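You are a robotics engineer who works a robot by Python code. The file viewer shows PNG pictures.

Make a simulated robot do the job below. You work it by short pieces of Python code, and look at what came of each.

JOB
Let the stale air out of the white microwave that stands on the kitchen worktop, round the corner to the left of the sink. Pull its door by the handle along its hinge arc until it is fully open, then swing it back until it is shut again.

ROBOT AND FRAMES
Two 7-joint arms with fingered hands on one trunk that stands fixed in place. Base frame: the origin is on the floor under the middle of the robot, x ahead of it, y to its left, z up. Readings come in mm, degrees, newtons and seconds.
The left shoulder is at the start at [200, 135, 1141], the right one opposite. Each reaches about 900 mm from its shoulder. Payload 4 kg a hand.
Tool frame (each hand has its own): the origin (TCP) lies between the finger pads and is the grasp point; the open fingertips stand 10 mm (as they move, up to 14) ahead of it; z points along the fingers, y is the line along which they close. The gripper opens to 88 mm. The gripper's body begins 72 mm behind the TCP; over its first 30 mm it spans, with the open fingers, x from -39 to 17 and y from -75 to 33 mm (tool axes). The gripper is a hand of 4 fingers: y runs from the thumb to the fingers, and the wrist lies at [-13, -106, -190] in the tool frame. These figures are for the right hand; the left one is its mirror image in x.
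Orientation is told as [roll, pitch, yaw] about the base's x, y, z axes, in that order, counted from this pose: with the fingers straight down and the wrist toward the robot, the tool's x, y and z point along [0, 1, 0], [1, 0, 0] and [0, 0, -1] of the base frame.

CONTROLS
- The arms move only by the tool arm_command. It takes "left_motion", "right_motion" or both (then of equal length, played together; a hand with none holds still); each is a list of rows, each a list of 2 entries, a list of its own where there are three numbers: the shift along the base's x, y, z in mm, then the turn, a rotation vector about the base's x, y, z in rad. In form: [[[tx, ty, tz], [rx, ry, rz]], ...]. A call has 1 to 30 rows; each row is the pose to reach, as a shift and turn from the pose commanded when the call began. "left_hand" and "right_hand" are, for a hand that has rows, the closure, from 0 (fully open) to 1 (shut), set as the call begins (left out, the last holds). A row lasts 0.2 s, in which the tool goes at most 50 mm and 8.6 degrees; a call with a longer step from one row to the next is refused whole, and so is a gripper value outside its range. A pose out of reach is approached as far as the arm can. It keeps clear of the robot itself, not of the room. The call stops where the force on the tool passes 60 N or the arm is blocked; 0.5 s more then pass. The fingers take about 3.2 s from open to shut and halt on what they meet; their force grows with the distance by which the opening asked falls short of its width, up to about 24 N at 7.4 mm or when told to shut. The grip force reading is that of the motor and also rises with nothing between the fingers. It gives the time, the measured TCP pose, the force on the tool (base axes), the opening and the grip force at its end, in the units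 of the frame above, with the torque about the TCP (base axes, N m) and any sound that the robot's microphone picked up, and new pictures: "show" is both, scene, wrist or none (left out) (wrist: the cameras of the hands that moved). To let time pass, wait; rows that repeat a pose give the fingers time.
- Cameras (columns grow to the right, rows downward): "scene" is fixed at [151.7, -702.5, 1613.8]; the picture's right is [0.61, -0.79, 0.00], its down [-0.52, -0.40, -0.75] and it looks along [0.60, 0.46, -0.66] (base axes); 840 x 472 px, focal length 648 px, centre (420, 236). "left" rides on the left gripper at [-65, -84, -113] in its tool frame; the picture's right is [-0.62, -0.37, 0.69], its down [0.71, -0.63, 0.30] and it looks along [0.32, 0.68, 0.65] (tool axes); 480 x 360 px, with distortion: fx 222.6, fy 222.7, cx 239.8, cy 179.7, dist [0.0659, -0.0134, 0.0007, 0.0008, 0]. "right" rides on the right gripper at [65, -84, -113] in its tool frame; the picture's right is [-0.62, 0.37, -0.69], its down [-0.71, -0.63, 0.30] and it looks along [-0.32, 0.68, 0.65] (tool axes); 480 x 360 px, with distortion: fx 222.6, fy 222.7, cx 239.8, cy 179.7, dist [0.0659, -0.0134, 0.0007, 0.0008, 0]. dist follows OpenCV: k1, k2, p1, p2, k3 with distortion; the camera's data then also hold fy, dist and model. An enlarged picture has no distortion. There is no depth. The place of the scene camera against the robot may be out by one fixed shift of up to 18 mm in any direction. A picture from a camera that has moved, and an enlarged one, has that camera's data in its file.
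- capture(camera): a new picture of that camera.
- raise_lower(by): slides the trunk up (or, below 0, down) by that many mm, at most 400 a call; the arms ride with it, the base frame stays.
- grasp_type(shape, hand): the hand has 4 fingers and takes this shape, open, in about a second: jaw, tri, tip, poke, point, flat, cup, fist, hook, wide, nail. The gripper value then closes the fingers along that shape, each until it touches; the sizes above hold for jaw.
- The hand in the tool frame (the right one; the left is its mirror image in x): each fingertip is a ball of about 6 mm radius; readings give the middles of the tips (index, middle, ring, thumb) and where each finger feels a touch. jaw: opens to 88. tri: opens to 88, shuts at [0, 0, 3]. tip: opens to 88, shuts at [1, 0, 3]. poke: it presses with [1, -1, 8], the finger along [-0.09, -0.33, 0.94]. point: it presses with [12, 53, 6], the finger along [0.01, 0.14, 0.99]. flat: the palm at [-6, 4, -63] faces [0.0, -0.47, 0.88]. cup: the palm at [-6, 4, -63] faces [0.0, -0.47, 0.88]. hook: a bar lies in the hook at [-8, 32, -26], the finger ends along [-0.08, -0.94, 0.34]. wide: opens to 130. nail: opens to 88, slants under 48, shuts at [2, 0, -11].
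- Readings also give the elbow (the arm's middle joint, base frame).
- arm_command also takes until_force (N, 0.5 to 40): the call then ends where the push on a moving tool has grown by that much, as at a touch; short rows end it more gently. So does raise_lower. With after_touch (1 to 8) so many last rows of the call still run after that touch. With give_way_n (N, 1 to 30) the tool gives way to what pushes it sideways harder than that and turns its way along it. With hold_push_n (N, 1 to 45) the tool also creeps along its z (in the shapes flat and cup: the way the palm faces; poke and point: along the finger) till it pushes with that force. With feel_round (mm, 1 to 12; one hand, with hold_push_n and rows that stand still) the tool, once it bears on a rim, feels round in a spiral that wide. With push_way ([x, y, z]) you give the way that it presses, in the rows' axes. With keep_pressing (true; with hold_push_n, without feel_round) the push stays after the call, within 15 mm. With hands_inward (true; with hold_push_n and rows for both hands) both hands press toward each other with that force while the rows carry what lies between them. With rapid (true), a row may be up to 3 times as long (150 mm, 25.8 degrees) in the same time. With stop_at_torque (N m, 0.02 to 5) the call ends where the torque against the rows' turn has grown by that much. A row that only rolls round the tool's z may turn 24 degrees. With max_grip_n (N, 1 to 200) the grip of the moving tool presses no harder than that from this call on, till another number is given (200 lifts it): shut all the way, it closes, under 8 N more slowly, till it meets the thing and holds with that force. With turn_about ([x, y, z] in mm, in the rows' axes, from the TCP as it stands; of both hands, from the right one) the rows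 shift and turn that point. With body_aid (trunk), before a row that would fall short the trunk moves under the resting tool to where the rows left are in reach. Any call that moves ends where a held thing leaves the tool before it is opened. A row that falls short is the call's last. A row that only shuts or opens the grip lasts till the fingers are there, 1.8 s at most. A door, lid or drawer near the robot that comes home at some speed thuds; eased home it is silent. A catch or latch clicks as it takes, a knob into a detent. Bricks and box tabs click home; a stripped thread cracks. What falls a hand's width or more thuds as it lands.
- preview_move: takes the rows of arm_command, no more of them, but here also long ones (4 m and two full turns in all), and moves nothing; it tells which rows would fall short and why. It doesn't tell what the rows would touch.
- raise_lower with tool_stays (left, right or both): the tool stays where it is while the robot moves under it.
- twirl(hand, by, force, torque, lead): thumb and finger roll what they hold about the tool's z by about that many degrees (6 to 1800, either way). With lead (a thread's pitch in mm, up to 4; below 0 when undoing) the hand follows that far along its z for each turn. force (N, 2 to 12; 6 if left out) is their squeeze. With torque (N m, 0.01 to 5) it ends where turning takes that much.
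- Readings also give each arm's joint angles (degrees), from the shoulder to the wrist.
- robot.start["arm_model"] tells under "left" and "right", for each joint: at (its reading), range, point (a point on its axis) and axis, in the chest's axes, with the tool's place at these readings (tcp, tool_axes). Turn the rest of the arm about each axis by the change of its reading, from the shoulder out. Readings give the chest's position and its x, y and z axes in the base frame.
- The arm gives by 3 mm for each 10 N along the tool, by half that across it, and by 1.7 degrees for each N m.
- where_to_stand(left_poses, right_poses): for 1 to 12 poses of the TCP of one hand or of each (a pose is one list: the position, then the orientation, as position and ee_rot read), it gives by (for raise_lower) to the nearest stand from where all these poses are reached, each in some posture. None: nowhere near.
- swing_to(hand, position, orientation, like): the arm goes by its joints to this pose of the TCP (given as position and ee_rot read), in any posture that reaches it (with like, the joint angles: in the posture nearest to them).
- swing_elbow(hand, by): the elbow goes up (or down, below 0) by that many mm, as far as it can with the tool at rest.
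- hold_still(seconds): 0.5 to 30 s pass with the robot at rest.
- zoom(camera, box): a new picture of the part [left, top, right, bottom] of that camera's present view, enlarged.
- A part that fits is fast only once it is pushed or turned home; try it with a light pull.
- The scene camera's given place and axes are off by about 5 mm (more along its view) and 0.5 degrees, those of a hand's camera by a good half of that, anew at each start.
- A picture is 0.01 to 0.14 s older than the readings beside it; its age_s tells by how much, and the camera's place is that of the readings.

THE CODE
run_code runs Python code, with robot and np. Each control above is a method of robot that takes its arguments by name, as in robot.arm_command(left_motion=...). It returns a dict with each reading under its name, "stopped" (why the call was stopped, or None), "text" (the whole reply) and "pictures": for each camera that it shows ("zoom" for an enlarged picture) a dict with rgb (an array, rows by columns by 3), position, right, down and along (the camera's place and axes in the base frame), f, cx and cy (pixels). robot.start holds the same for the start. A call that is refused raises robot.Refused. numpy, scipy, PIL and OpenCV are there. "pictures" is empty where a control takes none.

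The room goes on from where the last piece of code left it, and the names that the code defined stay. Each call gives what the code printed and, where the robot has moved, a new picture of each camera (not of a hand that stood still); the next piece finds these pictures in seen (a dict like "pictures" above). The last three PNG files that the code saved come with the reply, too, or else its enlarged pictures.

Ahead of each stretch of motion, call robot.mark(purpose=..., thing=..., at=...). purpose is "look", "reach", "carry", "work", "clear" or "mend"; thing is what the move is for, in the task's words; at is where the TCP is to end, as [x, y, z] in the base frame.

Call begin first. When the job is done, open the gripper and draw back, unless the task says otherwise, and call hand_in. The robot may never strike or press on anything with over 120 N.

Request:
begin()

```text
The code runs in /workdir/runs/start0.
time: 0.0
left_position: [607.0, -106.4, 1245.3]
left_ee_rot: [0.0, 0.0, 0.0]
left_force: [0.4, 0.1, 0.2]
left_torque: [0.0, -0.03, 0.03]
left_grip_width: 87.6
left_gripper_force: 0.0
left_shape: jaw
left_fingertips: [[-5.0, 48.1, 2.2], [9.0, 50.3, 2.7], [23.0, 49.7, -0.2], [0.3, -49.9, 1.4]]
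left_joint angles: [-24.7, 4.0, 13.2, 103.9, -32.0, 46.0, 54.8]
left_elbow: [251.7, 101.4, 1498.1]
right_position: [304.8, -447.6, 1179.4]
right_ee_rot: [0.1, 0.1, -0.1]
right_force: [0.3, 0.1, 0.4]
right_torque: [-0.02, -0.02, -0.01]
right_grip_width: 87.2
right_gripper_force: 0.1
right_shape: jaw
right_fingertips: [[5.1, 49.1, 2.1], [-8.2, 49.5, 2.9], [-23.7, 50.2, -0.2], [-0.2, -50.5, 0.7]]
right_joint angles: [84.5, -0.8, -6.0, 121.8, 41.1, 65.9, -110.2]
right_elbow: [198.5, -166.6, 1500.3]
trunk travel left (down, up): [-596.0, 174.0]
chest position: [201.5, -1.4, 1141.1]
chest axes: [[1.0, -0.0002, -0.001], [0.0002, 1.0, 0.0003], [0.001, -0.0003, 1.0]]
at 0 s; pictures: scene, right, left
```

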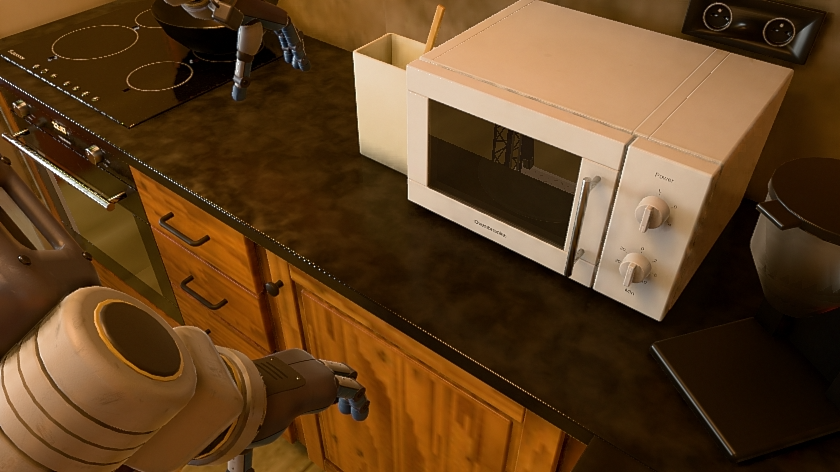

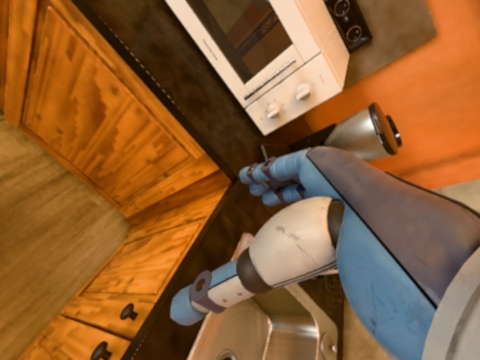

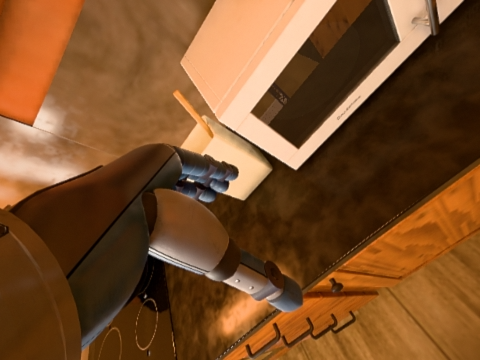

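```python
import json
print(robot.start.keys())
print(robot.start['arm_model'])
for k,v in robot.start['pictures'].items():
    print(k,{a:b for a,b in v.items() if a!='rgb'})
z1=robot.zoom(camera='scene',box=[500,130,720,330])
z2=robot.zoom(camera='scene',box=[330,0,570,230])
print(z1['text'])
```

```text
dict_keys(['stopped', 'text', 'time', 'left_position', 'left_ee_rot', 'left_force', 'left_torque', 'left_grip_width', 'left_gripper_force', 'left_shape', 'left_fingertips', 'left_joint angles', 'left_elbow', 'right_position', 'right_ee_rot', 'right_force', 'right_torque', 'right_grip_width', 'right_gripper_force', 'right_shape', 'right_fingertips', 'right_joint angles', 'right_elbow', 'trunk travel left (down, up)', 'chest position', 'chest axes', 'pictures', 'arm_model'])
{'left': {'at': [-24.66, 3.95, 13.19, 103.93, -32.03, 45.99, 54.78], 'range': [[-124.0, 124.0], [-84.0, 118.0], [-147.0, 147.0], [2.0, 147.0], [-164.0, 164.0], [-115.0, 115.0], [-172.0, 172.0]], 'point': [[-1.0, 135.3, -149.6], [-1.2, 135.4, 0.4], [5.5, 132.3, 108.3], [50.2, 102.5, 357.6], [136.1, 35.9, 361.7], [299.0, -91.9, 295.5], [341.2, -91.9, 239.7]], 'axis': [[-0.001, 0.0003, 1.0], [0.4172, 0.9088, 0.0001], [-0.0616, 0.0284, -0.9977], [0.6131, 0.7898, -0.0154], [-0.7496, 0.5878, 0.3044], [0.6521, 0.5767, 0.4922], [-0.6026, 0.0003, 0.798]], 'slides': [False, False, False, False, False, False, False], 'tcp': [405.1, -104.5, 105.8], 'tool_axes': [[0.0002, 1.0, -0.0003], [1.0, -0.0002, 0.001], [0.001, -0.0003, -1.0]]}, 'right': {'at': [84.46, -0.82, -6.04, 121.85, 41.1, 65.94, -110.2], 'range': [[-124.0, 124.0], [-84.0, 118.0], [-147.0, 147.0], [2.0, 147.0], [-164.0, 164.0], [-115.0, 115.0], [-172.0, 172.0]], 'point': [[-1.0, -134.7, -149.5], [-1.2, -134.6, 0.5], [-1.4, -133.0, 108.6], [-2.3, -166.3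, 361.4], [-3.2, -273.1, 340.5], [-4.6, -459.3, 228.5], [37.6, -459.3, 172.6]], 'axis': [[0.001, -0.0003, -1.0], [0.9953, 0.0965, 0.001], [-0.0024, 0.0147, 0.9999], [1.0, -0.0088, 0.0025], [-0.0062, -0.8571, -0.5151], [0.7491, -0.3453, 0.5654], [0.6023, -0.0004, -0.7983]], 'slides': [False, False, False, False, False, False, False], 'tcp': [101.4, -446.8, 38.8], 'tool_axes': [[0.0002, 1.0, -0.0003], [1.0, -0.0002, 0.0006], [0.0006, -0.0003, -1.0]]}}
scene {'position': array([ 151.7, -702.5, 1613.8]), 'right': array([ 0.6132, -0.7899,  0.    ]), 'down': array([-0.519 , -0.4029, -0.7539]), 'along': array([ 0.5955,  0.4623, -0.657 ]), 'f': 648.4, 'cx': 420.0, 'cy': 236.0, 'age_s': 0.126}
right {'position': array([ 219.9, -382.1, 1290.9]), 'right': array([ 0.3703, -0.6203,  0.6914]), 'down': array([-0.6304, -0.7145, -0.3035]), 'along': array([ 0.6823, -0.3235, -0.6557]), 'f': 222.6, 'cx': 239.8, 'cy': 179.7, 'fy': 222.7, 'dist': array([ 0.0659, -0.0134,  0.0007,  0.0008,  0.    ]), 'model': 'radial', 'age_s': 0.106}
left {'position': array([ 524.9, -169.7, 1356.4]), 'right': array([-0.3693, -0.6192, -0.693 ]), 'down': array([-0.6305,  0.7148, -0.3027]), 'along': array([ 0.6827,  0.3251, -0.6544]), 'f': 222.6, 'cx': 239.8, 'cy': 179.7, 'fy': 222.7, 'dist': array([ 0.0659, -0.0134,  0.0007,  0.0008,  0.    ]), 'model': 'radial', 'age_s': 0.107}
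2.36 times; it has an f, cx and cy of its own
at 0 s; pictures: 002_zoom.png, 003_zoom.png
```

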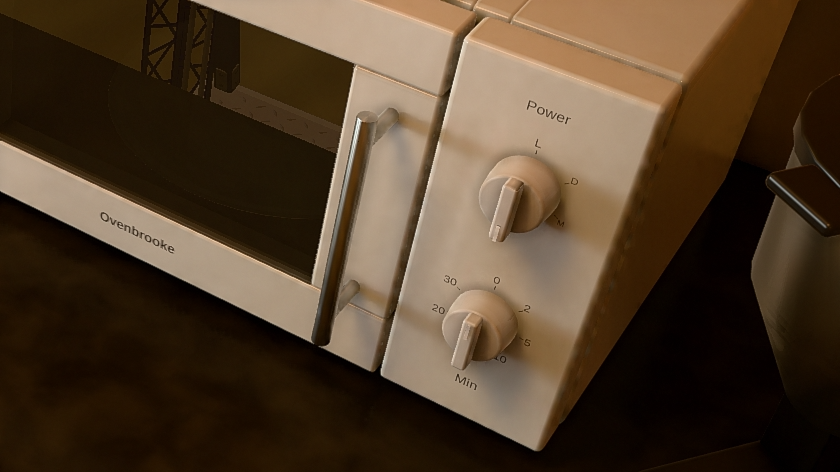

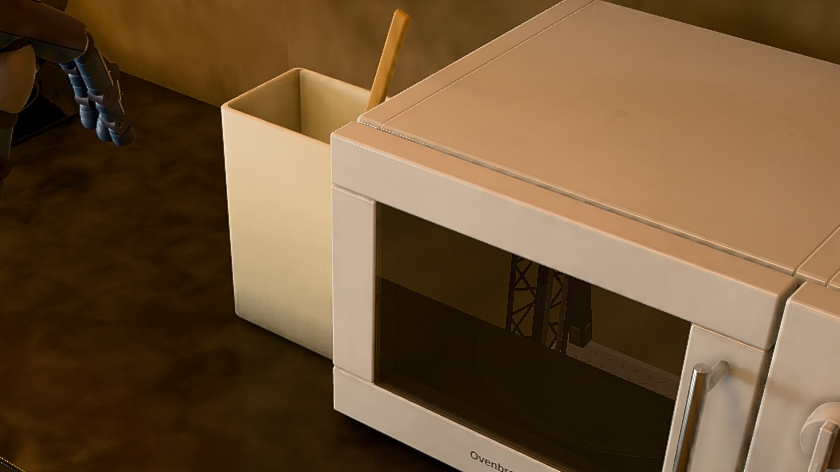

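```python
z3=robot.zoom(camera='right',box=[210,20,360,150])
z4=robot.zoom(camera='left',box=[360,0,480,90])
z5=robot.zoom(camera='left',box=[160,50,360,200])
for z in (z1,z2,z3,z4,z5):
    print({a:(b if a!='rgb' else b.shape) for a,b in z['pictures']['zoom'].items()})
```

```text
{'position': array([ 151.7, -702.5, 1613.8]), 'right': array([ 0.6132, -0.7899,  0.    ]), 'down': array([-0.519 , -0.4029, -0.7539]), 'along': array([ 0.5955,  0.4623, -0.657 ]), 'f': 1530.2, 'cx': -28.4, 'cy': 250.2, 'age_s': 0.126, 'rgb': (472, 840, 3)}
{'position': array([ 151.7, -702.5, 1613.8]), 'right': array([ 0.6132, -0.7899,  0.    ]), 'down': array([-0.519 , -0.4029, -0.7539]), 'along': array([ 0.5955,  0.4623, -0.657 ]), 'f': 1330.6, 'cx': 358.4, 'cy': 484.3, 'age_s': 0.126, 'rgb': (472, 840, 3)}
{'position': array([ 219.9, -382.1, 1290.9]), 'right': array([ 0.3703, -0.6203,  0.6914]), 'down': array([-0.6304, -0.7145, -0.3035]), 'along': array([ 0.6823, -0.3235, -0.6557]), 'f': 632.8, 'cx': 114.5, 'cy': 441.2, 'age_s': 0.106, 'rgb': (358, 480, 3)}
{'position': array([ 524.9, -169.7, 1356.4]), 'right': array([-0.3693, -0.6192, -0.693 ]), 'down': array([-0.6305,  0.7148, -0.3027]), 'along': array([ 0.6827,  0.3251, -0.6544]), 'f': 917.5, 'cx': -463.0, 'cy': 707.7, 'age_s': 0.107, 'rgb': (358, 480, 3)}
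{'position': array([ 524.9, -169.7, 1356.4]), 'right': array([-0.3693, -0.6192, -0.693 ]), 'down': array([-0.6305,  0.7148, -0.3027]), 'along': array([ 0.6827,  0.3251, -0.6544]), 'f': 541.3, 'cx': 192.8, 'cy': 309.1, 'age_s': 0.107, 'rgb': (358, 480, 3)}
at 0 s; pictures: 004_zoom.png, 005_zoom.png, 006_zoom.png
```

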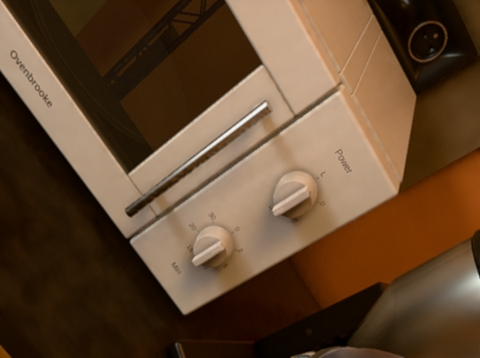

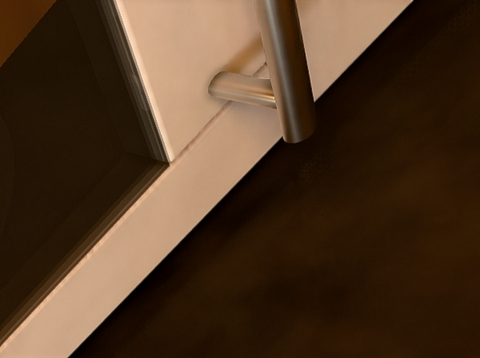

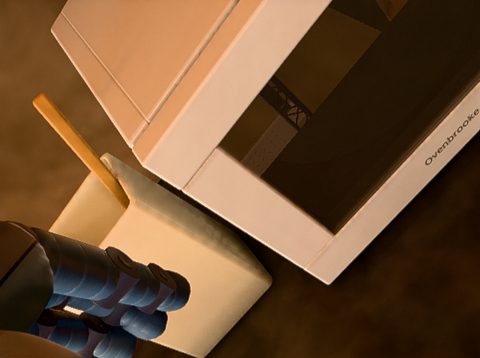

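```python
import cv2
def ray(c,uv):
    u,v=uv
    if 'dist' in c:
        K=np.array([[c['f'],0,c['cx']],[0,c.get('fy',c['f']),c['cy']],[0,0,1]])
        p=cv2.undistortPoints(np.array([[[u,v]]],float),K,np.array(c['dist']))[0,0]
    else: p=[(u-c['cx'])/c['f'],(v-c['cy'])/c['f']]
    d=p[0]*np.array(c['right'])+p[1]*np.array(c['down'])+np.array(c['along'])
    return np.array(c['position'],float),d/np.linalg.norm(d)
def tri(*obs):
    A=np.zeros((3,3));b=np.zeros(3);R=[ray(c,uv) for c,uv in obs]
    for o,d in R:
        M=np.eye(3)-np.outer(d,d);A+=M;b+=M@o
    p=np.linalg.solve(A,b)
    return p.round(1),[round(float(np.linalg.norm(np.cross(p-o,d))),1) for o,d in R]
def onplane(c,uv,ax,val):
    o,d=ray(c,uv);return (o+d*(val-o[ax])/d[ax]).round(1)
def proj(c,p):
    q=np.array(p,float)-c['position'];x,y,z=q@c['right'],q@c['down'],q@c['along']
    if 'dist' in c:
        K=np.array([[c['f'],0,c['cx']],[0,c.get('fy',c['f']),c['cy']],[0,0,1]])
        return cv2.projectPoints(np.array([[x,y,z]]),np.zeros(3),np.zeros(3),K,np.array(c['dist']))[0][0,0]
    return np.array([c['cx']+c['f']*x/z,c['cy']+c['f']*y/z])
Z1,Z2,Z3,Z4,Z5=[z['pictures']['zoom'] for z in (z1,z2,z3,z4,z5)]
S0,R0,L0=[robot.start['pictures'][k] for k in('scene','right','left')]
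print('bar top',tri((Z1,(367,116)),(Z3,(267,106))))
print('bar bot',tri((Z1,(320,341)),(Z3,(129,212)),(Z4,(299,134))))
print('bar bot',tri((Z3,(129,212)),(Z4,(299,134))))
print('post bot base',tri((Z1,(353,288)),(Z4,(217,86))))
print('window BR',tri((Z1,(312,285)),(Z3,(128,174)),(Z4,(169,163))))
print('window TR',tri((Z1,(356,65)),(Z3,(263,65))))
print('panel BR',tri((Z1,(540,451)),(Z3,(184,315))))
print('panel TR',tri((Z1,(664,108)),(Z3,(397,192))))
print('door TL front',tri((Z2,(332,132)),(Z5,(143,165))))
print('door BL front',tri((Z2,(334,408)),(Z5,(328,285))))
print('door TL back',tri((Z2,(356,121)),(Z5,(132,149))))
print('win TL',tri((Z2,(376,202)),(Z5,(217,147))))
print('win BL',tri((Z2,(373,382)),(Z5,(334,235))))
print('holder bottom front-left',tri((Z2,(236,315)),(Z5,(205,357))))
print('holder top front-left', onplane(Z2,(222,107),0,800))
print('spoon',tri((Z2,(402,12)),(Z5,(38,98))))
```

```text
bar top (array([ 856.9, -440.4, 1097.5]), [5.5, 5.5])
bar bot (array([ 853.5, -440.4,  918.3]), [5.7, 7.3, 3.8])
bar bot (array([ 843.3, -433.8,  929.2]), [2.7, 2.7])
post bot base (array([ 895.9, -443.9,  929.7]), [0.4, 0.4])
window BR (array([ 894.8, -411.4,  922.2]), [6.1, 7.5, 3.0])
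window TR (array([ 895. , -412.6, 1101.5]), [6.3, 6.3])
panel BR (array([ 900.4, -585.3,  869.9]), [4.8, 4.8])
panel TR (array([ 895.4, -583.7, 1145.8]), [6.5, 6.5])
door TL front (array([ 912.4,  -85.7, 1132. ]), [0.8, 0.8])
door BL front (array([908.3, -84.7, 854.9]), [2.0, 2.0])
door TL back (array([ 943.9,  -85.4, 1130.3]), [1.8, 1.8])
win TL (array([ 910. , -132.1, 1087.1]), [1.2, 1.2])
win BL (array([ 905.3, -132.9,  909.3]), [1.1, 1.1])
holder bottom front-left (array([988.9, 110. , 835.8]), [1.4, 1.4])
holder top front-left [ 800.   -75.5 1191.1]
spoon (array([1038.9,  -59.4, 1185.2]), [3.2, 3.2])
at 0 s; pictures: none, as the robot has not moved
```

```python
from scipy.spatial.transform import Rotation as Rot
from PIL import Image, ImageDraw
R00=np.array([[0,1,0],[1,0,0],[0,0,-1]],float).T
def Rof(rpy): return Rot.from_euler('xyz',rpy,degrees=True).as_matrix()@R00
def rpy_of(R): return Rot.from_matrix(R@R00.T).as_euler('xyz',degrees=True)
st=robot.start
za=robot.zoom(camera='scene',box=[200,20,340,110])['pictures']['zoom']
zb=robot.zoom(camera='scene',box=[300,350,420,440])['pictures']['zoom']
zc=robot.zoom(camera='scene',box=[380,30,500,110])['pictures']['zoom']
for nm,h,z in(('a','left',za),('b','right',zb)):
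    im=Image.fromarray(np.clip(z['rgb'].astype(float)**0.7*255**0.3,0,255).astype('uint8'));d=ImageDraw.Draw(im)
    for t in st[h+'_fingertips']:
        p=np.array(st[h+'_position'])+Rof(st[h+'_ee_rot'])@np.array(t)
        u,v=proj(z,p);r=6*z['f']/np.linalg.norm(p-z['position'])
        print(h,p.round(1),u,v)
        d.ellipse([u-r,v-r,u+r,v+r],outline='lime')
    im.save(nm+'.png')
Image.fromarray(zc['rgb']).save('c.png')
```

```text
left [ 655.1 -111.4 1243.1] 547.8086826324977 216.8773718021796
left [ 657.3  -97.4 1242.6] 514.2532177646505 199.4736476761342
left [ 656.7  -83.4 1245.5] 470.8939455817987 173.38209694838815
left [ 557.1 -106.1 1243.9] 211.3400959266611 364.1556723943356
right [ 353.9 -442.6 1177.2] 210.39897912698564 172.39577715218707
right [ 354.3 -455.9 1176.4] 274.9226346620057 218.0211383816171
right [ 355.  -471.4 1179.5] 350.9649037826 255.70203742829506
right [ 254.3 -447.7 1178.8] -277.6769430809094 661.1430212600084
at 0 s; pictures: a.png, b.png, c.png
```

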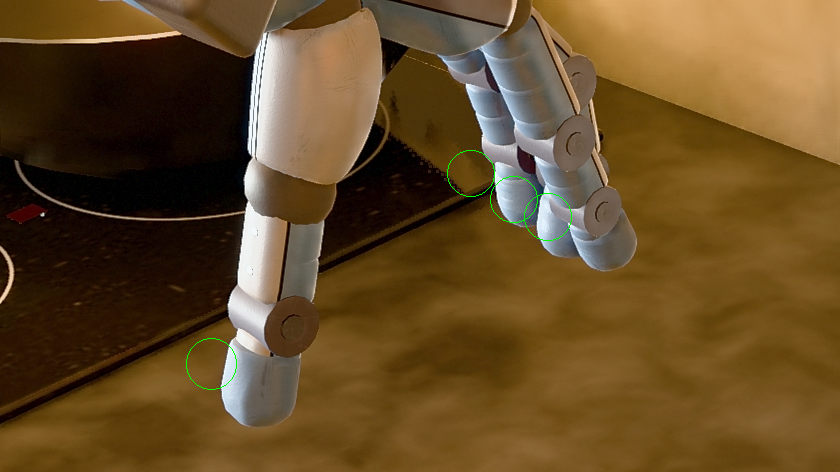

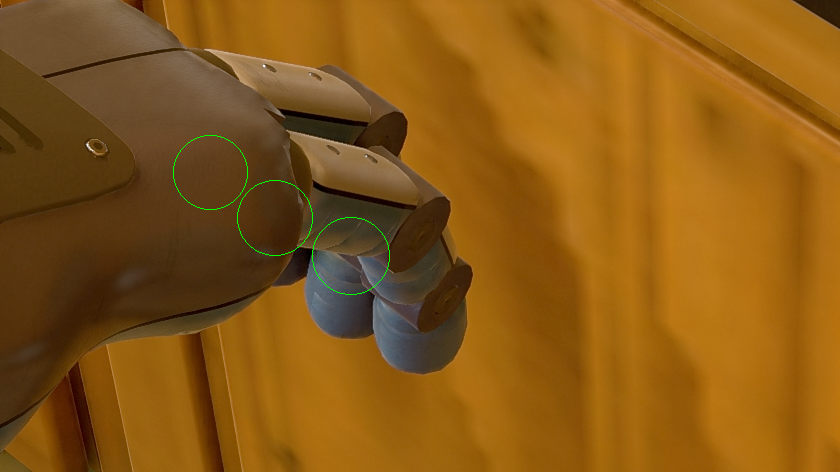

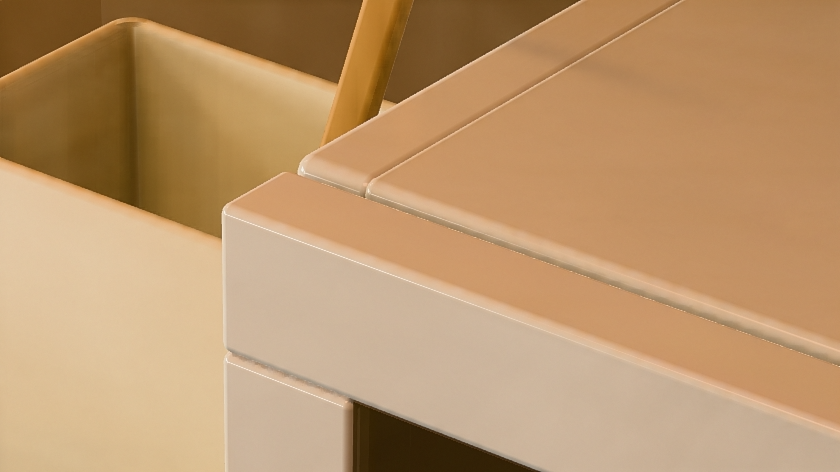

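```python
from scipy.optimize import least_squares
def adj(c,p):
    c=dict(c);Rm=Rot.from_rotvec(np.radians(p[3:6])).as_matrix()
    c['position']=np.array(c['position'])+p[:3]
    for k in('right','down','along'): c[k]=Rm@np.array(c[k])
    return c
obs={
'bartop':[('s',Z1,(367,116)),('r',Z3,(267,106))],
'barbot':[('s',Z1,(320,341)),('r',Z3,(129,212)),('l',Z4,(299,133))],
'postb':[('s',Z1,(353,288)),('l',Z4,(217,86))],
'winBR':[('s',Z1,(312,285)),('r',Z3,(128,174)),('l',Z4,(169,163))],
'winTR':[('s',Z1,(356,65)),('r',Z3,(263,65))],
'panBR':[('s',Z1,(540,451)),('r',Z3,(184,315))],
'panTR':[('s',Z1,(664,108)),('r',Z3,(397,192))],
'panBL':[('s',Z1,(382,375)),('r',Z3,(131,242))],
'doorTL':[('s',Z2,(332,132)),('l',Z5,(143,165))],
'doorBL':[('s',Z2,(334,408)),('l',Z5,(328,285))],
'doorTLb':[('s',zc,(287,172)),('l',Z5,(133,150))],
'winTL':[('s',Z2,(376,202)),('l',Z5,(217,147))],
'winBL':[('s',Z2,(373,382)),('l',Z5,(334,235))],
'spoon':[('s',Z2,(402,12)),('l',Z5,(38,98))],
}
known=[(za,(606,243),[655.1,-111.4,1243.1]),(za,(563,230),[657.3,-97.4,1242.6]),(za,(523,200),[656.7,-83.4,1245.5]),(za,(259,394),[557.1,-106.1,1243.9]),(zb,(420,330),[355,-471.4,1179.5]),(zb,(348,295),[354.3,-455.9,1176.4])]
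names=list(obs)
x0=np.concatenate([np.zeros(18)]+[tri(*[(c,uv) for _,c,uv in obs[n]])[0] for n in names])
def res(x):
    P={'s':x[:6],'r':x[6:12],'l':x[12:18]};pts=dict(zip(names,x[18:].reshape(-1,3)))
    r=list(x[:3]/11)+list(x[3:6]/.4)+list(x[6:9]/2.5)+list(x[9:12]/.25)+list(x[12:15]/2.5)+list(x[15:18]/.25)
    for n in names:
        for k,c,uv in obs[n]: r+=list((proj(adj(c,P[k]),pts[n])-uv)/1.5)
    for c,uv,p in known: r+=list((proj(adj(c,P['s']),p)-uv)/8)
    for a,b in(('bartop','barbot'),('winBR','winTR'),('panBR','panTR'),('doorTL','doorBL'),('winTL','winBL')): r+=list((pts[a]-pts[b])[:2]/1)
    for a,b in(('winBR','winBL'),('winTR','winTL'),('panBR','doorBL'),('panBL','doorBL'),('panTR','doorTL')): r+=[(pts[a]-pts[b])[2]/1]
    n=np.cross(pts['panBR']-pts['doorBL'],[0,0,1]);n/=np.linalg.norm(n)
    for a in('winBR','winBL','panBL','postb'): r+=[(pts[a]-pts['doorBL'])@n/1.5]
    return np.array(r)
s=least_squares(res,x0)
print(s.cost,s.x[:18].reshape(3,6).round(2))
pts=dict(zip(names,s.x[18:].reshape(-1,3)))
for n in names: print(n,pts[n].round(1))
PS=s.x[:6]
```

```text
6.8748171925283845 [[ 2.880e+00  1.629e+01  2.600e-01  1.000e-02 -1.000e-01  2.200e-01]
 [ 1.700e-01  1.390e+00 -1.600e-01  4.000e-02 -1.000e-02  1.700e-01]
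 [-3.400e-01 -1.000e-01  1.250e+00 -1.000e-01 -3.000e-02  3.000e-02]]
bartop [ 841.1 -431.5 1107.2]
barbot [ 841.  -431.5  931.9]
postb [ 879.2 -432.1  950.3]
winBR [ 880.4 -403.4  936.5]
winTR [ 880.5 -403.8 1109.7]
panBR [ 880.1 -571.7  889.2]
panTR [ 880.2 -571.3 1153.3]
panBL [ 880.2 -463.4  889.2]
doorTL [ 880.7  -92.4 1153.1]
doorBL [880.6 -91.8 889.2]
doorTLb [ 907.   -92.8 1152.2]
winTL [ 880.9 -135.4 1109.5]
winBL [ 880.8 -135.2  936.9]
spoon [1004.1  -66.2 1201.1]
at 0 s; pictures: none, as the robot has not moved
```

```python
SA=adj(S0,PS)
for n,uv in dict(edge1=(360,300),edge2=(130,155),edge3=(590,435),holderBL=(360,153),hobFR=(130,127),panbase=(200,55)).items(): print(n,onplane(SA,uv,2,876))
print('holder top',onplane(adj(Z2,PS),(222,107),0,onplane(SA,(360,153),2,876)[0]))
print('top post',onplane(adj(Z1,PS),(392,116),0,880))
print('bar width',np.linalg.norm(np.array([841,-431,1107])-SA['position'])*21/Z1['f'])
def Rg(yaw,pitch=0):
    a=np.radians(yaw);b=np.radians(pitch)
    z=np.array([np.cos(a)*np.cos(b),np.sin(a)*np.cos(b),-np.sin(b)]);y=np.array([-np.sin(a),np.cos(a),0]);x=np.cross(y,z)
    return np.array([x,y,z]).T
def Rz(d): return Rot.from_euler('z',d,degrees=True).as_matrix()
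def rows(p0,R0_,poses): return [[list(map(float,np.array(p)-p0)),list(map(float,Rot.from_matrix(R@R0_.T).as_rotvec()))] for p,R in poses]
p0=np.array(st['left_position']);Rs=Rof(st['left_ee_rot'])
H=np.array([895,-95,0.])
for yaw,zg in((-40,1045),(-45,1045),(-50,1045),(-55,1045)):
    B=np.array([841,-431.5,zg]);G=Rg(yaw)
    g=B+G[:,2]*3
    poses=[(g-70*G[:,2],G),(g,G)]+[(H+Rz(-t)@(g-H),Rz(-t)@G) for t in range(10,131,10)]
    r=robot.preview_move(left_motion=rows(p0,Rs,poses))
    print(yaw,zg,r['text'])
```

```text
edge1 [ 646.5 -183.4  876. ]
edge2 [658.4 453.1 876. ]
edge3 [ 652.  -574.7  876. ]
holderBL [951.4  91.6 876. ]
hobFR [720.5 547.6 876. ]
panbase [1032.3  713.7  876. ]
holder top [ 951.4   89.8 1094.7]
top post [ 880.  -431.8 1085.8]
bar width 12.224222777404792
-40 1045 left hand would fall short: row 2, 15 (row 2: the arm is stretched; short by 5.0 mm and 0.0 degrees; no clear posture reaches the last pose from here; it does with the tool turned by [4.0, -21.0, 21.0] degrees about the base axes; with body_aid the robot looks for a place from which the rows are in reach)
left fingertips at the last pose, as now bent (base frame): [[675.0, 115.0, 1051.0], [674.0, 114.0, 1037.0], [677.0, 114.0, 1023.0], [659.0, 213.0, 1046.0]]
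-45 1045 left hand would fall short: row 15 (row 15: joint 5, 6 at its end (1 is at the shoulder); short by 38.0 mm and 7.0 degrees; no clear posture reaches the last pose from here; it does with the tool turned by [2.0, -21.0, 21.0] degrees about the base axes; with body_aid the robot looks for a place from which the rows are in reach)
left fingertips at the last pose, as now bent (base frame): [[671.0, 115.0, 1051.0], [670.0, 114.0, 1037.0], [673.0, 114.0, 1023.0], [663.0, 214.0, 1046.0]]
-50 1045 left hand would fall short: row 15 (row 15: joint 5, 6 at its end (1 is at the shoulder); short by 51.0 mm and 10.0 degrees; no clear posture reaches the last pose from here; it does with the tool turned by [0.0, -21.0, 21.0] degrees about the base axes; with body_aid the robot looks for a place from which the rows are in reach)
left fingertips at the last pose, as now bent (base frame): [[666.0, 115.0, 1051.0], [665.0, 114.0, 1037.0], [668.0, 114.0, 1023.0], [667.0, 214.0, 1046.0]]
-55 1045 left hand would fall short: row 14, 15 (row 14: joint 5, 6 at its end (1 is at the shoulder); short by 4.0 mm and 1.0 degrees; no clear posture reaches the last pose from here; with body_aid the robot looks for a place from which the rows are in reach)
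left fingertips at the last pose, as now bent (base frame): [[662.0, 116.0, 1051.0], [661.0, 115.0, 1037.0], [664.0, 115.0, 1023.0], [672.0, 214.0, 1046.0]]
at 0 s; pictures: scene
```

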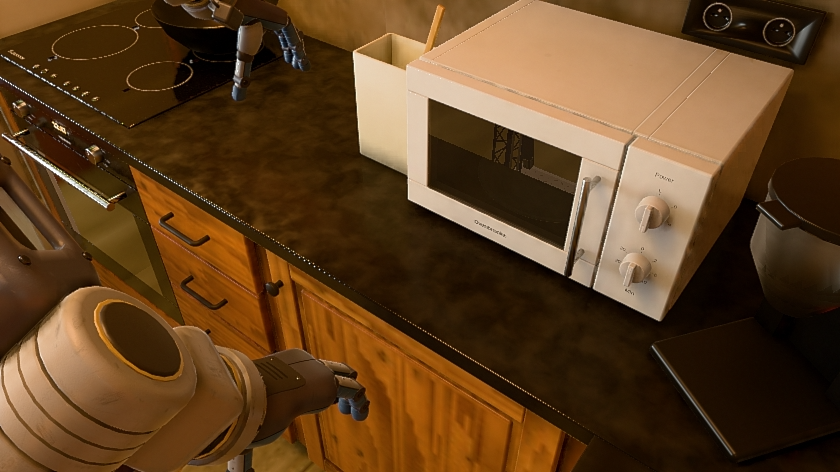

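```python
from scipy.spatial.transform import Slerp
YAW=-47
G=Rg(YAW);B=np.array([841,-431.5,1042.])
pre=B-55*G[:,2]
def ease(n,a=0.25):
    t=np.linspace(0,1,2001);v=np.minimum(1,np.minimum(t,1-t)/a);v=0.5-0.5*np.cos(np.pi*v);s=np.cumsum(v);s/=s[-1]
    return np.interp(np.arange(1,n+1)/n,t,s)
sl=Slerp([0,1],Rot.from_matrix([Rs,G]))
c1=pre-110*G[:,2]
poses=[((1-s)**2*p0+2*s*(1-s)*c1+s*s*pre,sl(s).as_matrix()) for s in ease(19)]
m=rows(p0,Rs,poses)
print(max(np.linalg.norm(np.diff([[0,0,0]]+[r[0] for r in m],axis=0),axis=1)),np.degrees(max(np.linalg.norm(np.diff([[0,0,0]]+[r[1] for r in m],axis=0),axis=1))))
pv=robot.preview_move(left_motion=m);print(pv['text'])
if 'fall short' not in pv['text']:
    robot.mark(purpose='reach',thing='microwave door handle',at=list(map(float,B)))
    r=robot.arm_command(left_motion=m,left_hand=0.58,show='both');print(r['text'])
    cmd=(pre,G)
```

```text
38.49158676521721 6.857507559155119
every row is in reach
left fingertips at the last pose, as now bent (base frame): [[840.0, -358.0, 1048.0], [841.0, -358.0, 1034.0], [839.0, -356.0, 1020.0], [767.0, -425.0, 1043.0]]
time: 6.8
left_position: [802.3, -389.8, 1042.5]
left_ee_rot: [-90.1, 0.1, 43.0]
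left_force: [0.6, -0.2, 0.7]
left_torque: [0.02, 0.0, -0.02]
left_grip_width: 37.2
left_gripper_force: 0.1
left_shape: jaw
left_fingertips: [[-5.3, 25.7, 2.9], [8.8, 24.7, 3.0], [23.3, 25.1, 0.3], [-0.6, -25.0, 2.2]]
left_joint angles: [-65.1, 74.4, -32.1, 64.6, 67.4, -41.6, 69.6]
left_elbow: [368.2, -179.6, 1209.8]
right_position: [303.4, -449.1, 1178.6]
right_ee_rot: [0.2, 0.1, -0.1]
right_force: [0.2, 0.3, -0.2]
right_torque: [-0.02, 0.0, 0.0]
right_grip_width: 87.9
right_gripper_force: 0.1
right_shape: jaw
right_fingertips: [[5.1, 49.1, 2.1], [-8.2, 49.5, 2.9], [-23.7, 50.2, -0.2], [-0.2, -50.5, 0.7]]
right_joint angles: [84.5, -0.8, -6.1, 121.8, 41.0, 66.0, -110.1]
right_elbow: [198.5, -166.6, 1500.3]
left joints allow a turn about the tool's z of: [0.0, -360.0]
trunk travel left (down, up): [-596.0, 174.0]
chest position: [201.6, -1.8, 1141.1]
chest axes: [[1.0, 0.0, -0.0012], [0.0, 1.0, 0.0007], [0.0012, -0.0007, 1.0]]
at 7 s; pictures: scene, left
```

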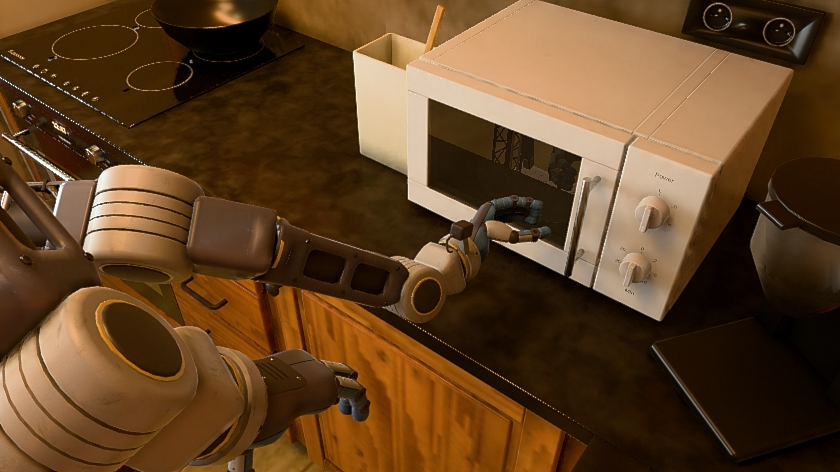

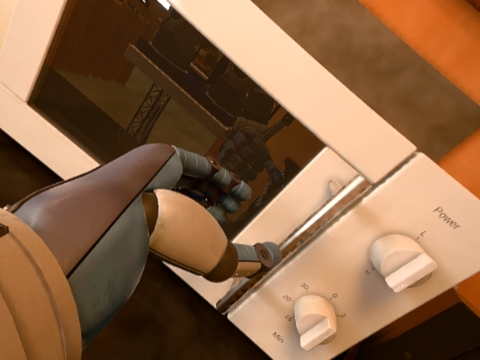

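```python
PL=s.x[12:18] if hasattr(s,'x') else np.zeros(6)
zl=robot.zoom(camera='left',box=[190,130,430,330])['pictures']['zoom']
zs=robot.zoom(camera='scene',box=[450,165,640,285])['pictures']['zoom']
def overlay(z,P,r,extra,name):
    c=adj(z,P);im=Image.fromarray(np.clip(z['rgb'].astype(float)**0.8*255**0.2,0,255).astype('uint8'));d=ImageDraw.Draw(im)
    L=[np.array(r['left_position'])+Rof(r['left_ee_rot'])@np.array(t) for t in r['left_fingertips']]+list(extra)
    for p in L:
        u,v=proj(c,p);q=6*c['f']/np.linalg.norm(p-c['position']);print(name,np.round(p,1),round(u),round(v))
        d.ellipse([u-q,v-q,u+q,v+q],outline='lime')
    if im.width<600: im=im.resize((im.width*2,im.height*2),Image.LANCZOS)
    im.save(name+'.png')
overlay(zl,PL,r,[pts['bartop'],pts['barbot'],pts['winTR']],'a')
overlay(zs,PS,r,[pts['bartop'],pts['barbot'],pts['winTR']],'b')
```

```text
a [ 823.1 -374.4 1047.8] 122 114
a [ 822.4 -375.2 1033.7] 103 139
a [ 820.9 -373.  1019.2] 78 159
a [ 785.5 -408.5 1043.1] 169 225
a [ 841.1 -431.5 1107.2] 326 91
a [ 841.  -431.5  931.9] 75 318
a [ 880.5 -403.8 1109.7] 267 31
b [ 823.1 -374.4 1047.8] 391 157
b [ 822.4 -375.2 1033.7] 387 190
b [ 820.9 -373.  1019.2] 375 220
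b [ 785.5 -408.5 1043.1] 420 259
b [ 841.1 -431.5 1107.2] 587 57
b [ 841.  -431.5  931.9] 509 430
b [ 880.5 -403.8 1109.7] 569 -30
at 7 s; pictures: a.png, b.png
```

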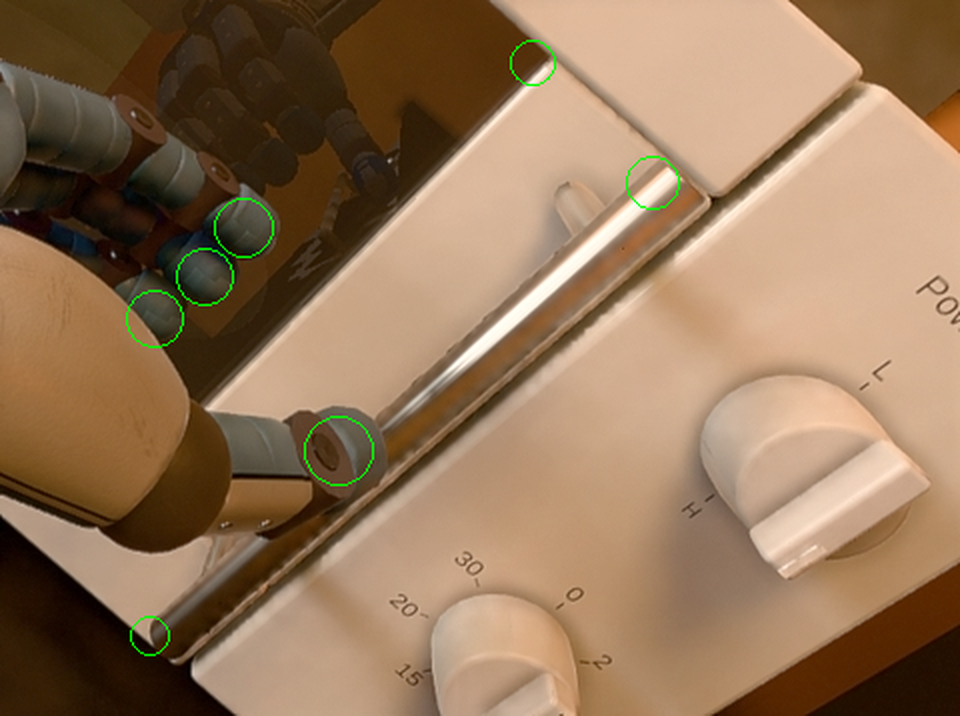

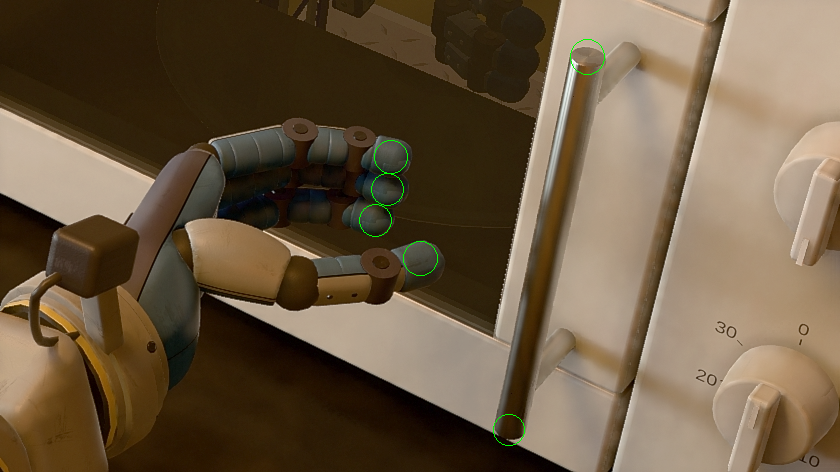

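```python
obs['bartop']+=[('l',zl,(339,91)),('s',zs,(587,59))]
obs['barbot']+=[('l',zl,(82,320)),('s',zs,(509,429))]
obs['winTR']+=[('l',zl,(274,29))]
obs['panBL']+=[('l',zl,(95,335))]
known+=[(zs,(391,156),[823.1,-374.4,1047.8]),(zs,(388,189),[822.4,-375.2,1033.7]),(zs,(375,219),[820.9,-373,1019.2]),(zs,(420,262),[785.5,-408.5,1043.1])]
sol=least_squares(res,x0)
print(sol.cost,sol.x[:18].reshape(3,6).round(2))
pts=dict(zip(names,sol.x[18:].reshape(-1,3)))
for n in names: print(n,pts[n].round(1))
PS=sol.x[:6];PR=sol.x[6:12];PL=sol.x[12:18]
print(tri((adj(zl,PL),(339,91)),(adj(zs,PS),(587,59))),tri((adj(zl,PL),(82,320)),(adj(zs,PS),(509,429))))
for p in ([823.1,-374.4,1047.8],[822.4,-375.2,1033.7],[785.5,-408.5,1043.1]): print(proj(adj(zl,PL),p)*2)
```

```text
13.386486118196778 [[ 2.97 16.69  0.46 -0.06 -0.13  0.25]
 [ 0.53  0.52  0.57 -0.   -0.11  0.09]
 [-1.51  1.07  0.96 -0.45 -0.11 -0.31]]
bartop [ 836.2 -433.3 1110.8]
barbot [ 836.6 -433.3  937. ]
postb [ 875.  -433.9  954.6]
winBR [ 876.2 -405.2  941. ]
winTR [ 876.3 -405.3 1112.9]
panBR [ 876.4 -572.3  893.9]
panTR [ 876.5 -571.8 1156.1]
panBL [ 876.8 -464.7  894.1]
doorTL [ 876.   -95.9 1155.7]
doorBL [876.  -95.7 894. ]
doorTLb [ 903.   -95.8 1154.5]
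winTL [ 876.3 -138.6 1112.6]
winBL [ 876.3 -138.6  941.3]
spoon [ 999.   -69.6 1202.9]
(array([ 835.8, -433.4, 1110.9]), [0.1, 0.1]) (array([ 835. , -433.8,  938.8]), [0.0, 0.0])
[245.47547266 226.24661339]
[206.07104102 275.30255035]
[338.76483074 447.5926034 ]
at 7 s; pictures: none, as the robot has not moved
```

```python
B=np.array([836,-433.4,1042.5])
g=B+3*G[:,2]
pm=np.array(r['left_position'])
d=g-pm
robot.mark(purpose='reach',thing='microwave door handle',at=list(map(float,g)))
lat=d-(d@G[:,2])*G[:,2]
m=[[list(map(float,(d-lat)*e+lat*min(1,e*1.7))),[0,0,0]] for e in ease(6,0.35)]
r=robot.arm_command(left_motion=m,until_force=8);print(r['stopped'],r['left_position'],r['left_force'])
if not r['stopped']:
    r=robot.arm_command(left_motion=[[[0,0,0],[0,0,0]]],left_hand=1.0,show='both')
print(r['text'])
zs2=robot.zoom(camera='scene',box=[470,165,660,285])['pictures']['zoom']
zl2=robot.zoom(camera='left',box=[160,130,360,300])['pictures']['zoom']
```

```text
None [838.2, -435.2, 1043.4] [-0.1, 0.4, 0.9]
time: 11.8
left_position: [837.5, -439.1, 1042.6]
left_ee_rot: [-90.1, 0.0, 42.8]
left_force: [3.8, -7.6, -1.0]
left_mean force: [1.02, -1.13, -0.21]
left_torque: [-0.02, -0.06, 0.04]
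left_grip_width: 2.0
left_gripper_force: 23.8
left_shape: jaw
left_fingertips: [[-5.1, 4.4, 2.9], [8.9, 2.6, 2.3], [22.8, 6.0, 0.1], [0.7, -7.0, 1.0]]
left_touch: [[-5.8, 4.7, -4.2], [8.8, 2.0, -2.4], [22.8, 3.6, -3.0], [0.1, -5.7, -5.5]]
left_joint angles: [-56.2, 85.1, -24.7, 33.5, 82.2, -39.5, 42.6]
left_elbow: [416.4, -158.1, 1138.7]
right_position: [303.2, -449.6, 1178.5]
right_ee_rot: [0.2, 0.1, -0.1]
right_force: [0.8, -0.1, 0.1]
right_mean force: [-0.1, 0.04, 0.07]
right_torque: [0.01, -0.04, 0.0]
right_grip_width: 87.9
right_gripper_force: 0.1
right_shape: jaw
right_fingertips: [[5.1, 49.1, 2.1], [-8.2, 49.5, 2.9], [-23.7, 50.2, -0.2], [-0.2, -50.5, 0.7]]
right_joint angles: [84.5, -0.8, -6.1, 121.7, 41.0, 66.0, -110.2]
right_elbow: [198.5, -166.6, 1500.3]
left joints allow a turn about the tool's z of: [40.0, -150.0]
trunk travel left (down, up): [-596.0, 174.0]
chest position: [202.0, -0.7, 1140.1]
chest axes: [[1.0, -0.0002, -0.0014], [0.0002, 1.0, 0.001], [0.0014, -0.001, 1.0]]
at 12 s; pictures: scene, left, 022_zoom.png, 023_zoom.png
```

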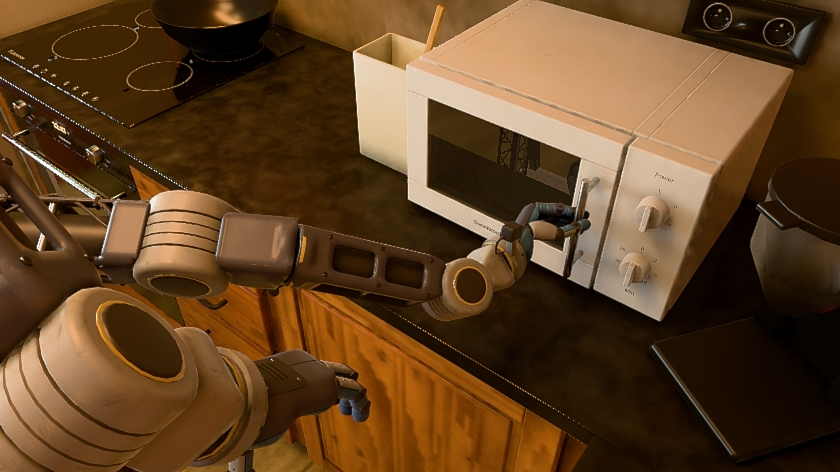

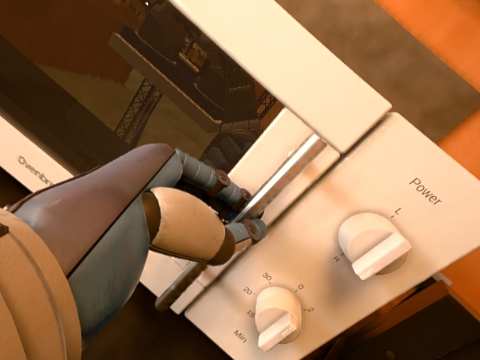

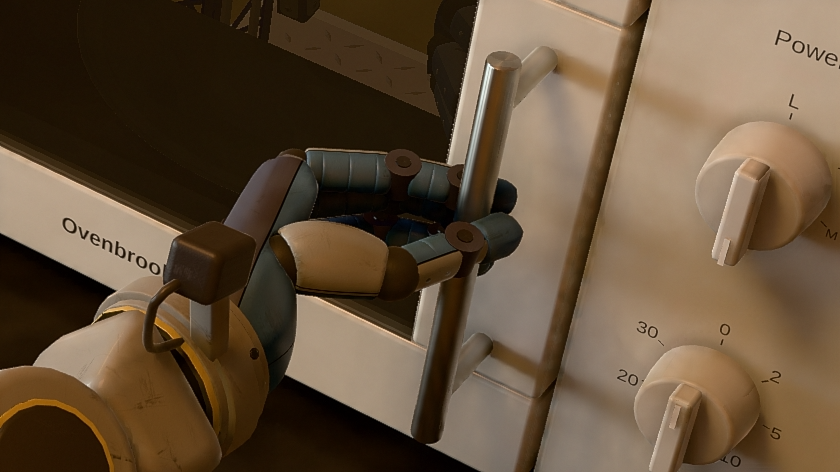

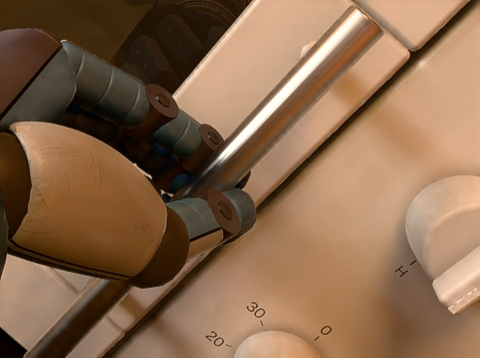

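```python
H=np.array([890,-98,0.])
log=[r]
def arc(r,H,angs,extra=None):
    p=np.array(r['left_position'])
    return [[list(map(float,H+Rz(-t)@(p-H)-p)),[0,0,float(-np.radians(t))]] for t in angs]
m=arc(r,H,35*ease(18,0.3))
robot.mark(purpose='work',thing='microwave door',at=list(map(float,np.array(r['left_position'])+m[-1][0])))
r=robot.arm_command(left_motion=m,give_way_n=8,show='both');print(r['text']);log.append(r)
print('planned',np.array(log[0]['left_position'])+m[-1][0])
zA=robot.zoom(camera='scene',box=[380,30,500,110])['pictures']['zoom']
zB=robot.zoom(camera='scene',box=[330,130,600,340])['pictures']['zoom']
```

```text
time: 15.7
left_position: [646.3, -355.8, 1043.2]
left_ee_rot: [-89.9, 0.4, 10.9]
left_force: [-3.3, -5.2, 0.3]
left_torque: [-0.05, 0.04, 0.04]
left_grip_width: 0.1
left_gripper_force: 24.2
left_shape: jaw
left_fingertips: [[-4.5, 2.1, 2.9], [8.5, -1.3, 0.3], [23.1, 3.1, -1.3], [0.2, -6.1, 1.5]]
left_touch: [[-6.0, 4.2, -9.2], -, [23.2, 2.2, -7.2], [0.7, -6.5, -7.0]]
left_joint angles: [-69.3, 58.4, -28.9, 108.8, 10.7, -69.1, 111.1]
left_elbow: [330.1, -163.9, 1304.5]
right_position: [303.3, -448.9, 1178.5]
right_ee_rot: [0.2, 0.1, -0.1]
right_force: [-0.2, -0.3, -0.4]
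right_torque: [0.0, 0.02, -0.05]
right_grip_width: 87.9
right_gripper_force: 0.0
right_shape: jaw
right_fingertips: [[5.1, 49.1, 2.1], [-8.2, 49.5, 2.9], [-23.7, 50.2, -0.2], [-0.2, -50.5, 0.7]]
right_joint angles: [84.4, -0.8, -6.1, 121.8, 41.0, 66.0, -110.1]
right_elbow: [198.5, -166.6, 1500.3]
left joints allow a turn about the tool's z of: [0.0, -260.0]
trunk travel left (down, up): [-596.0, 174.0]
chest position: [201.5, -0.4, 1140.2]
chest axes: [[1.0, 0.0, -0.001], [0.0, 1.0, 0.0008], [0.001, -0.0008, 1.0]]
planned [ 651.34759524 -347.2999994  1042.6       ]
at 16 s; pictures: scene, left, 026_zoom.png, 027_zoom.png
```

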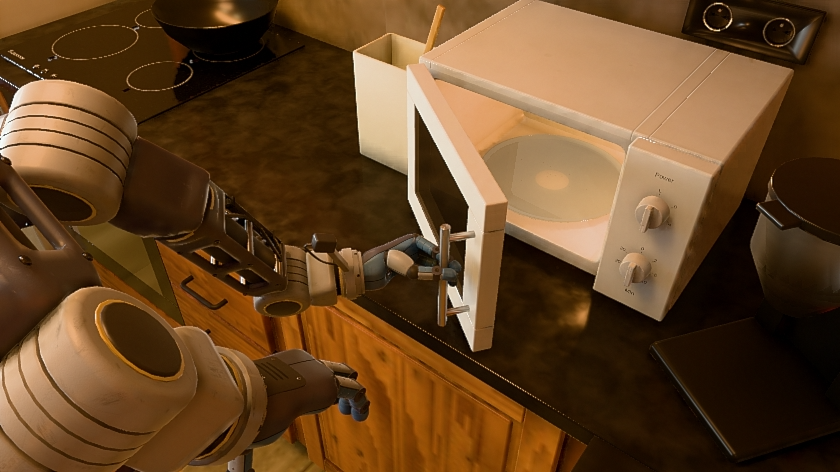

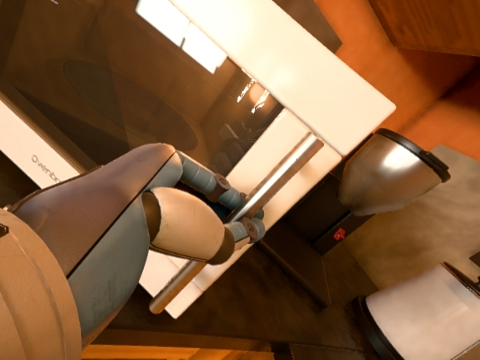

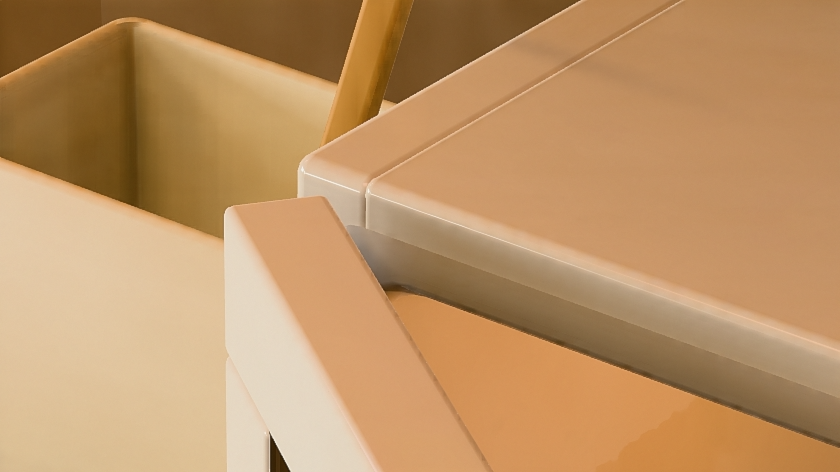

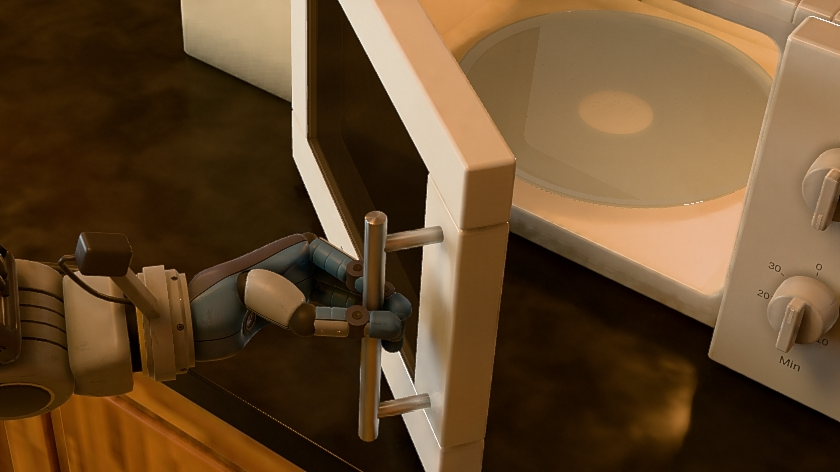

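```python
zt=1155.7
a0=[onplane(adj(zc,PS),(225,207),2,zt),onplane(adj(zc,PS),(287,172),2,zt),onplane(adj(zs,PS),(587,59),2,1110.8)]
a1=[onplane(adj(zA,PS),(227,207),2,zt),onplane(adj(zA,PS),(323,196),2,zt),onplane(adj(zB,PS),(376,216),2,1110.8)]
print(a0,a1)
A=np.array(a0)[:,:2];Bq=np.array(a1)[:,:2]
ca,cb=A.mean(0),Bq.mean(0)
za_=(A-ca)@[1,1j];zb_=(Bq-cb)@[1,1j];w=(zb_*za_.conj()).sum();w/=abs(w)
h=(cb@[1,1j]-w*(ca@[1,1j]))/(1-w)
print(np.degrees(np.angle(w)),h,abs(zb_-w*za_))
def intool(r,p): return (Rof(r['left_ee_rot']).T@(np.array(p)-r['left_position'])).round(1)
print(intool(log[0],a0[2]),intool(r,a1[2]))
H=np.array([876.5,-96,0.])
print([np.linalg.norm((p-H)[:2]) for p in (a0[2],a1[2])])
print(robot.preview_move(left_motion=arc(r,H,np.arange(5,91,5)))['text'])
```

```text
[array([ 875. ,  -97.1, 1155.7]), array([ 901.1,  -97.2, 1155.7]), array([ 835.8, -433.4, 1110.8])] [array([ 875.4,  -97.5, 1155.7]), array([ 896. , -113.4, 1155.7]), array([ 644.3, -342.5, 1110.8])]
-36.691663710212765 (875.2768448922378-98.23900447029531j) [0.47741712 0.82698608 1.3041568 ]
[-68.2   2.6  -5.2] [-67.6   0.1 -13.6]
[np.float64(339.84592097007726), np.float64(338.64301262539)]
every row is in reach
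left fingertips at the last pose, as now bent (base frame): [[616.0, 135.0, 1048.0], [618.0, 139.0, 1034.0], [620.0, 135.0, 1020.0], [616.0, 143.0, 1043.0]]
at 16 s; pictures: scene
```

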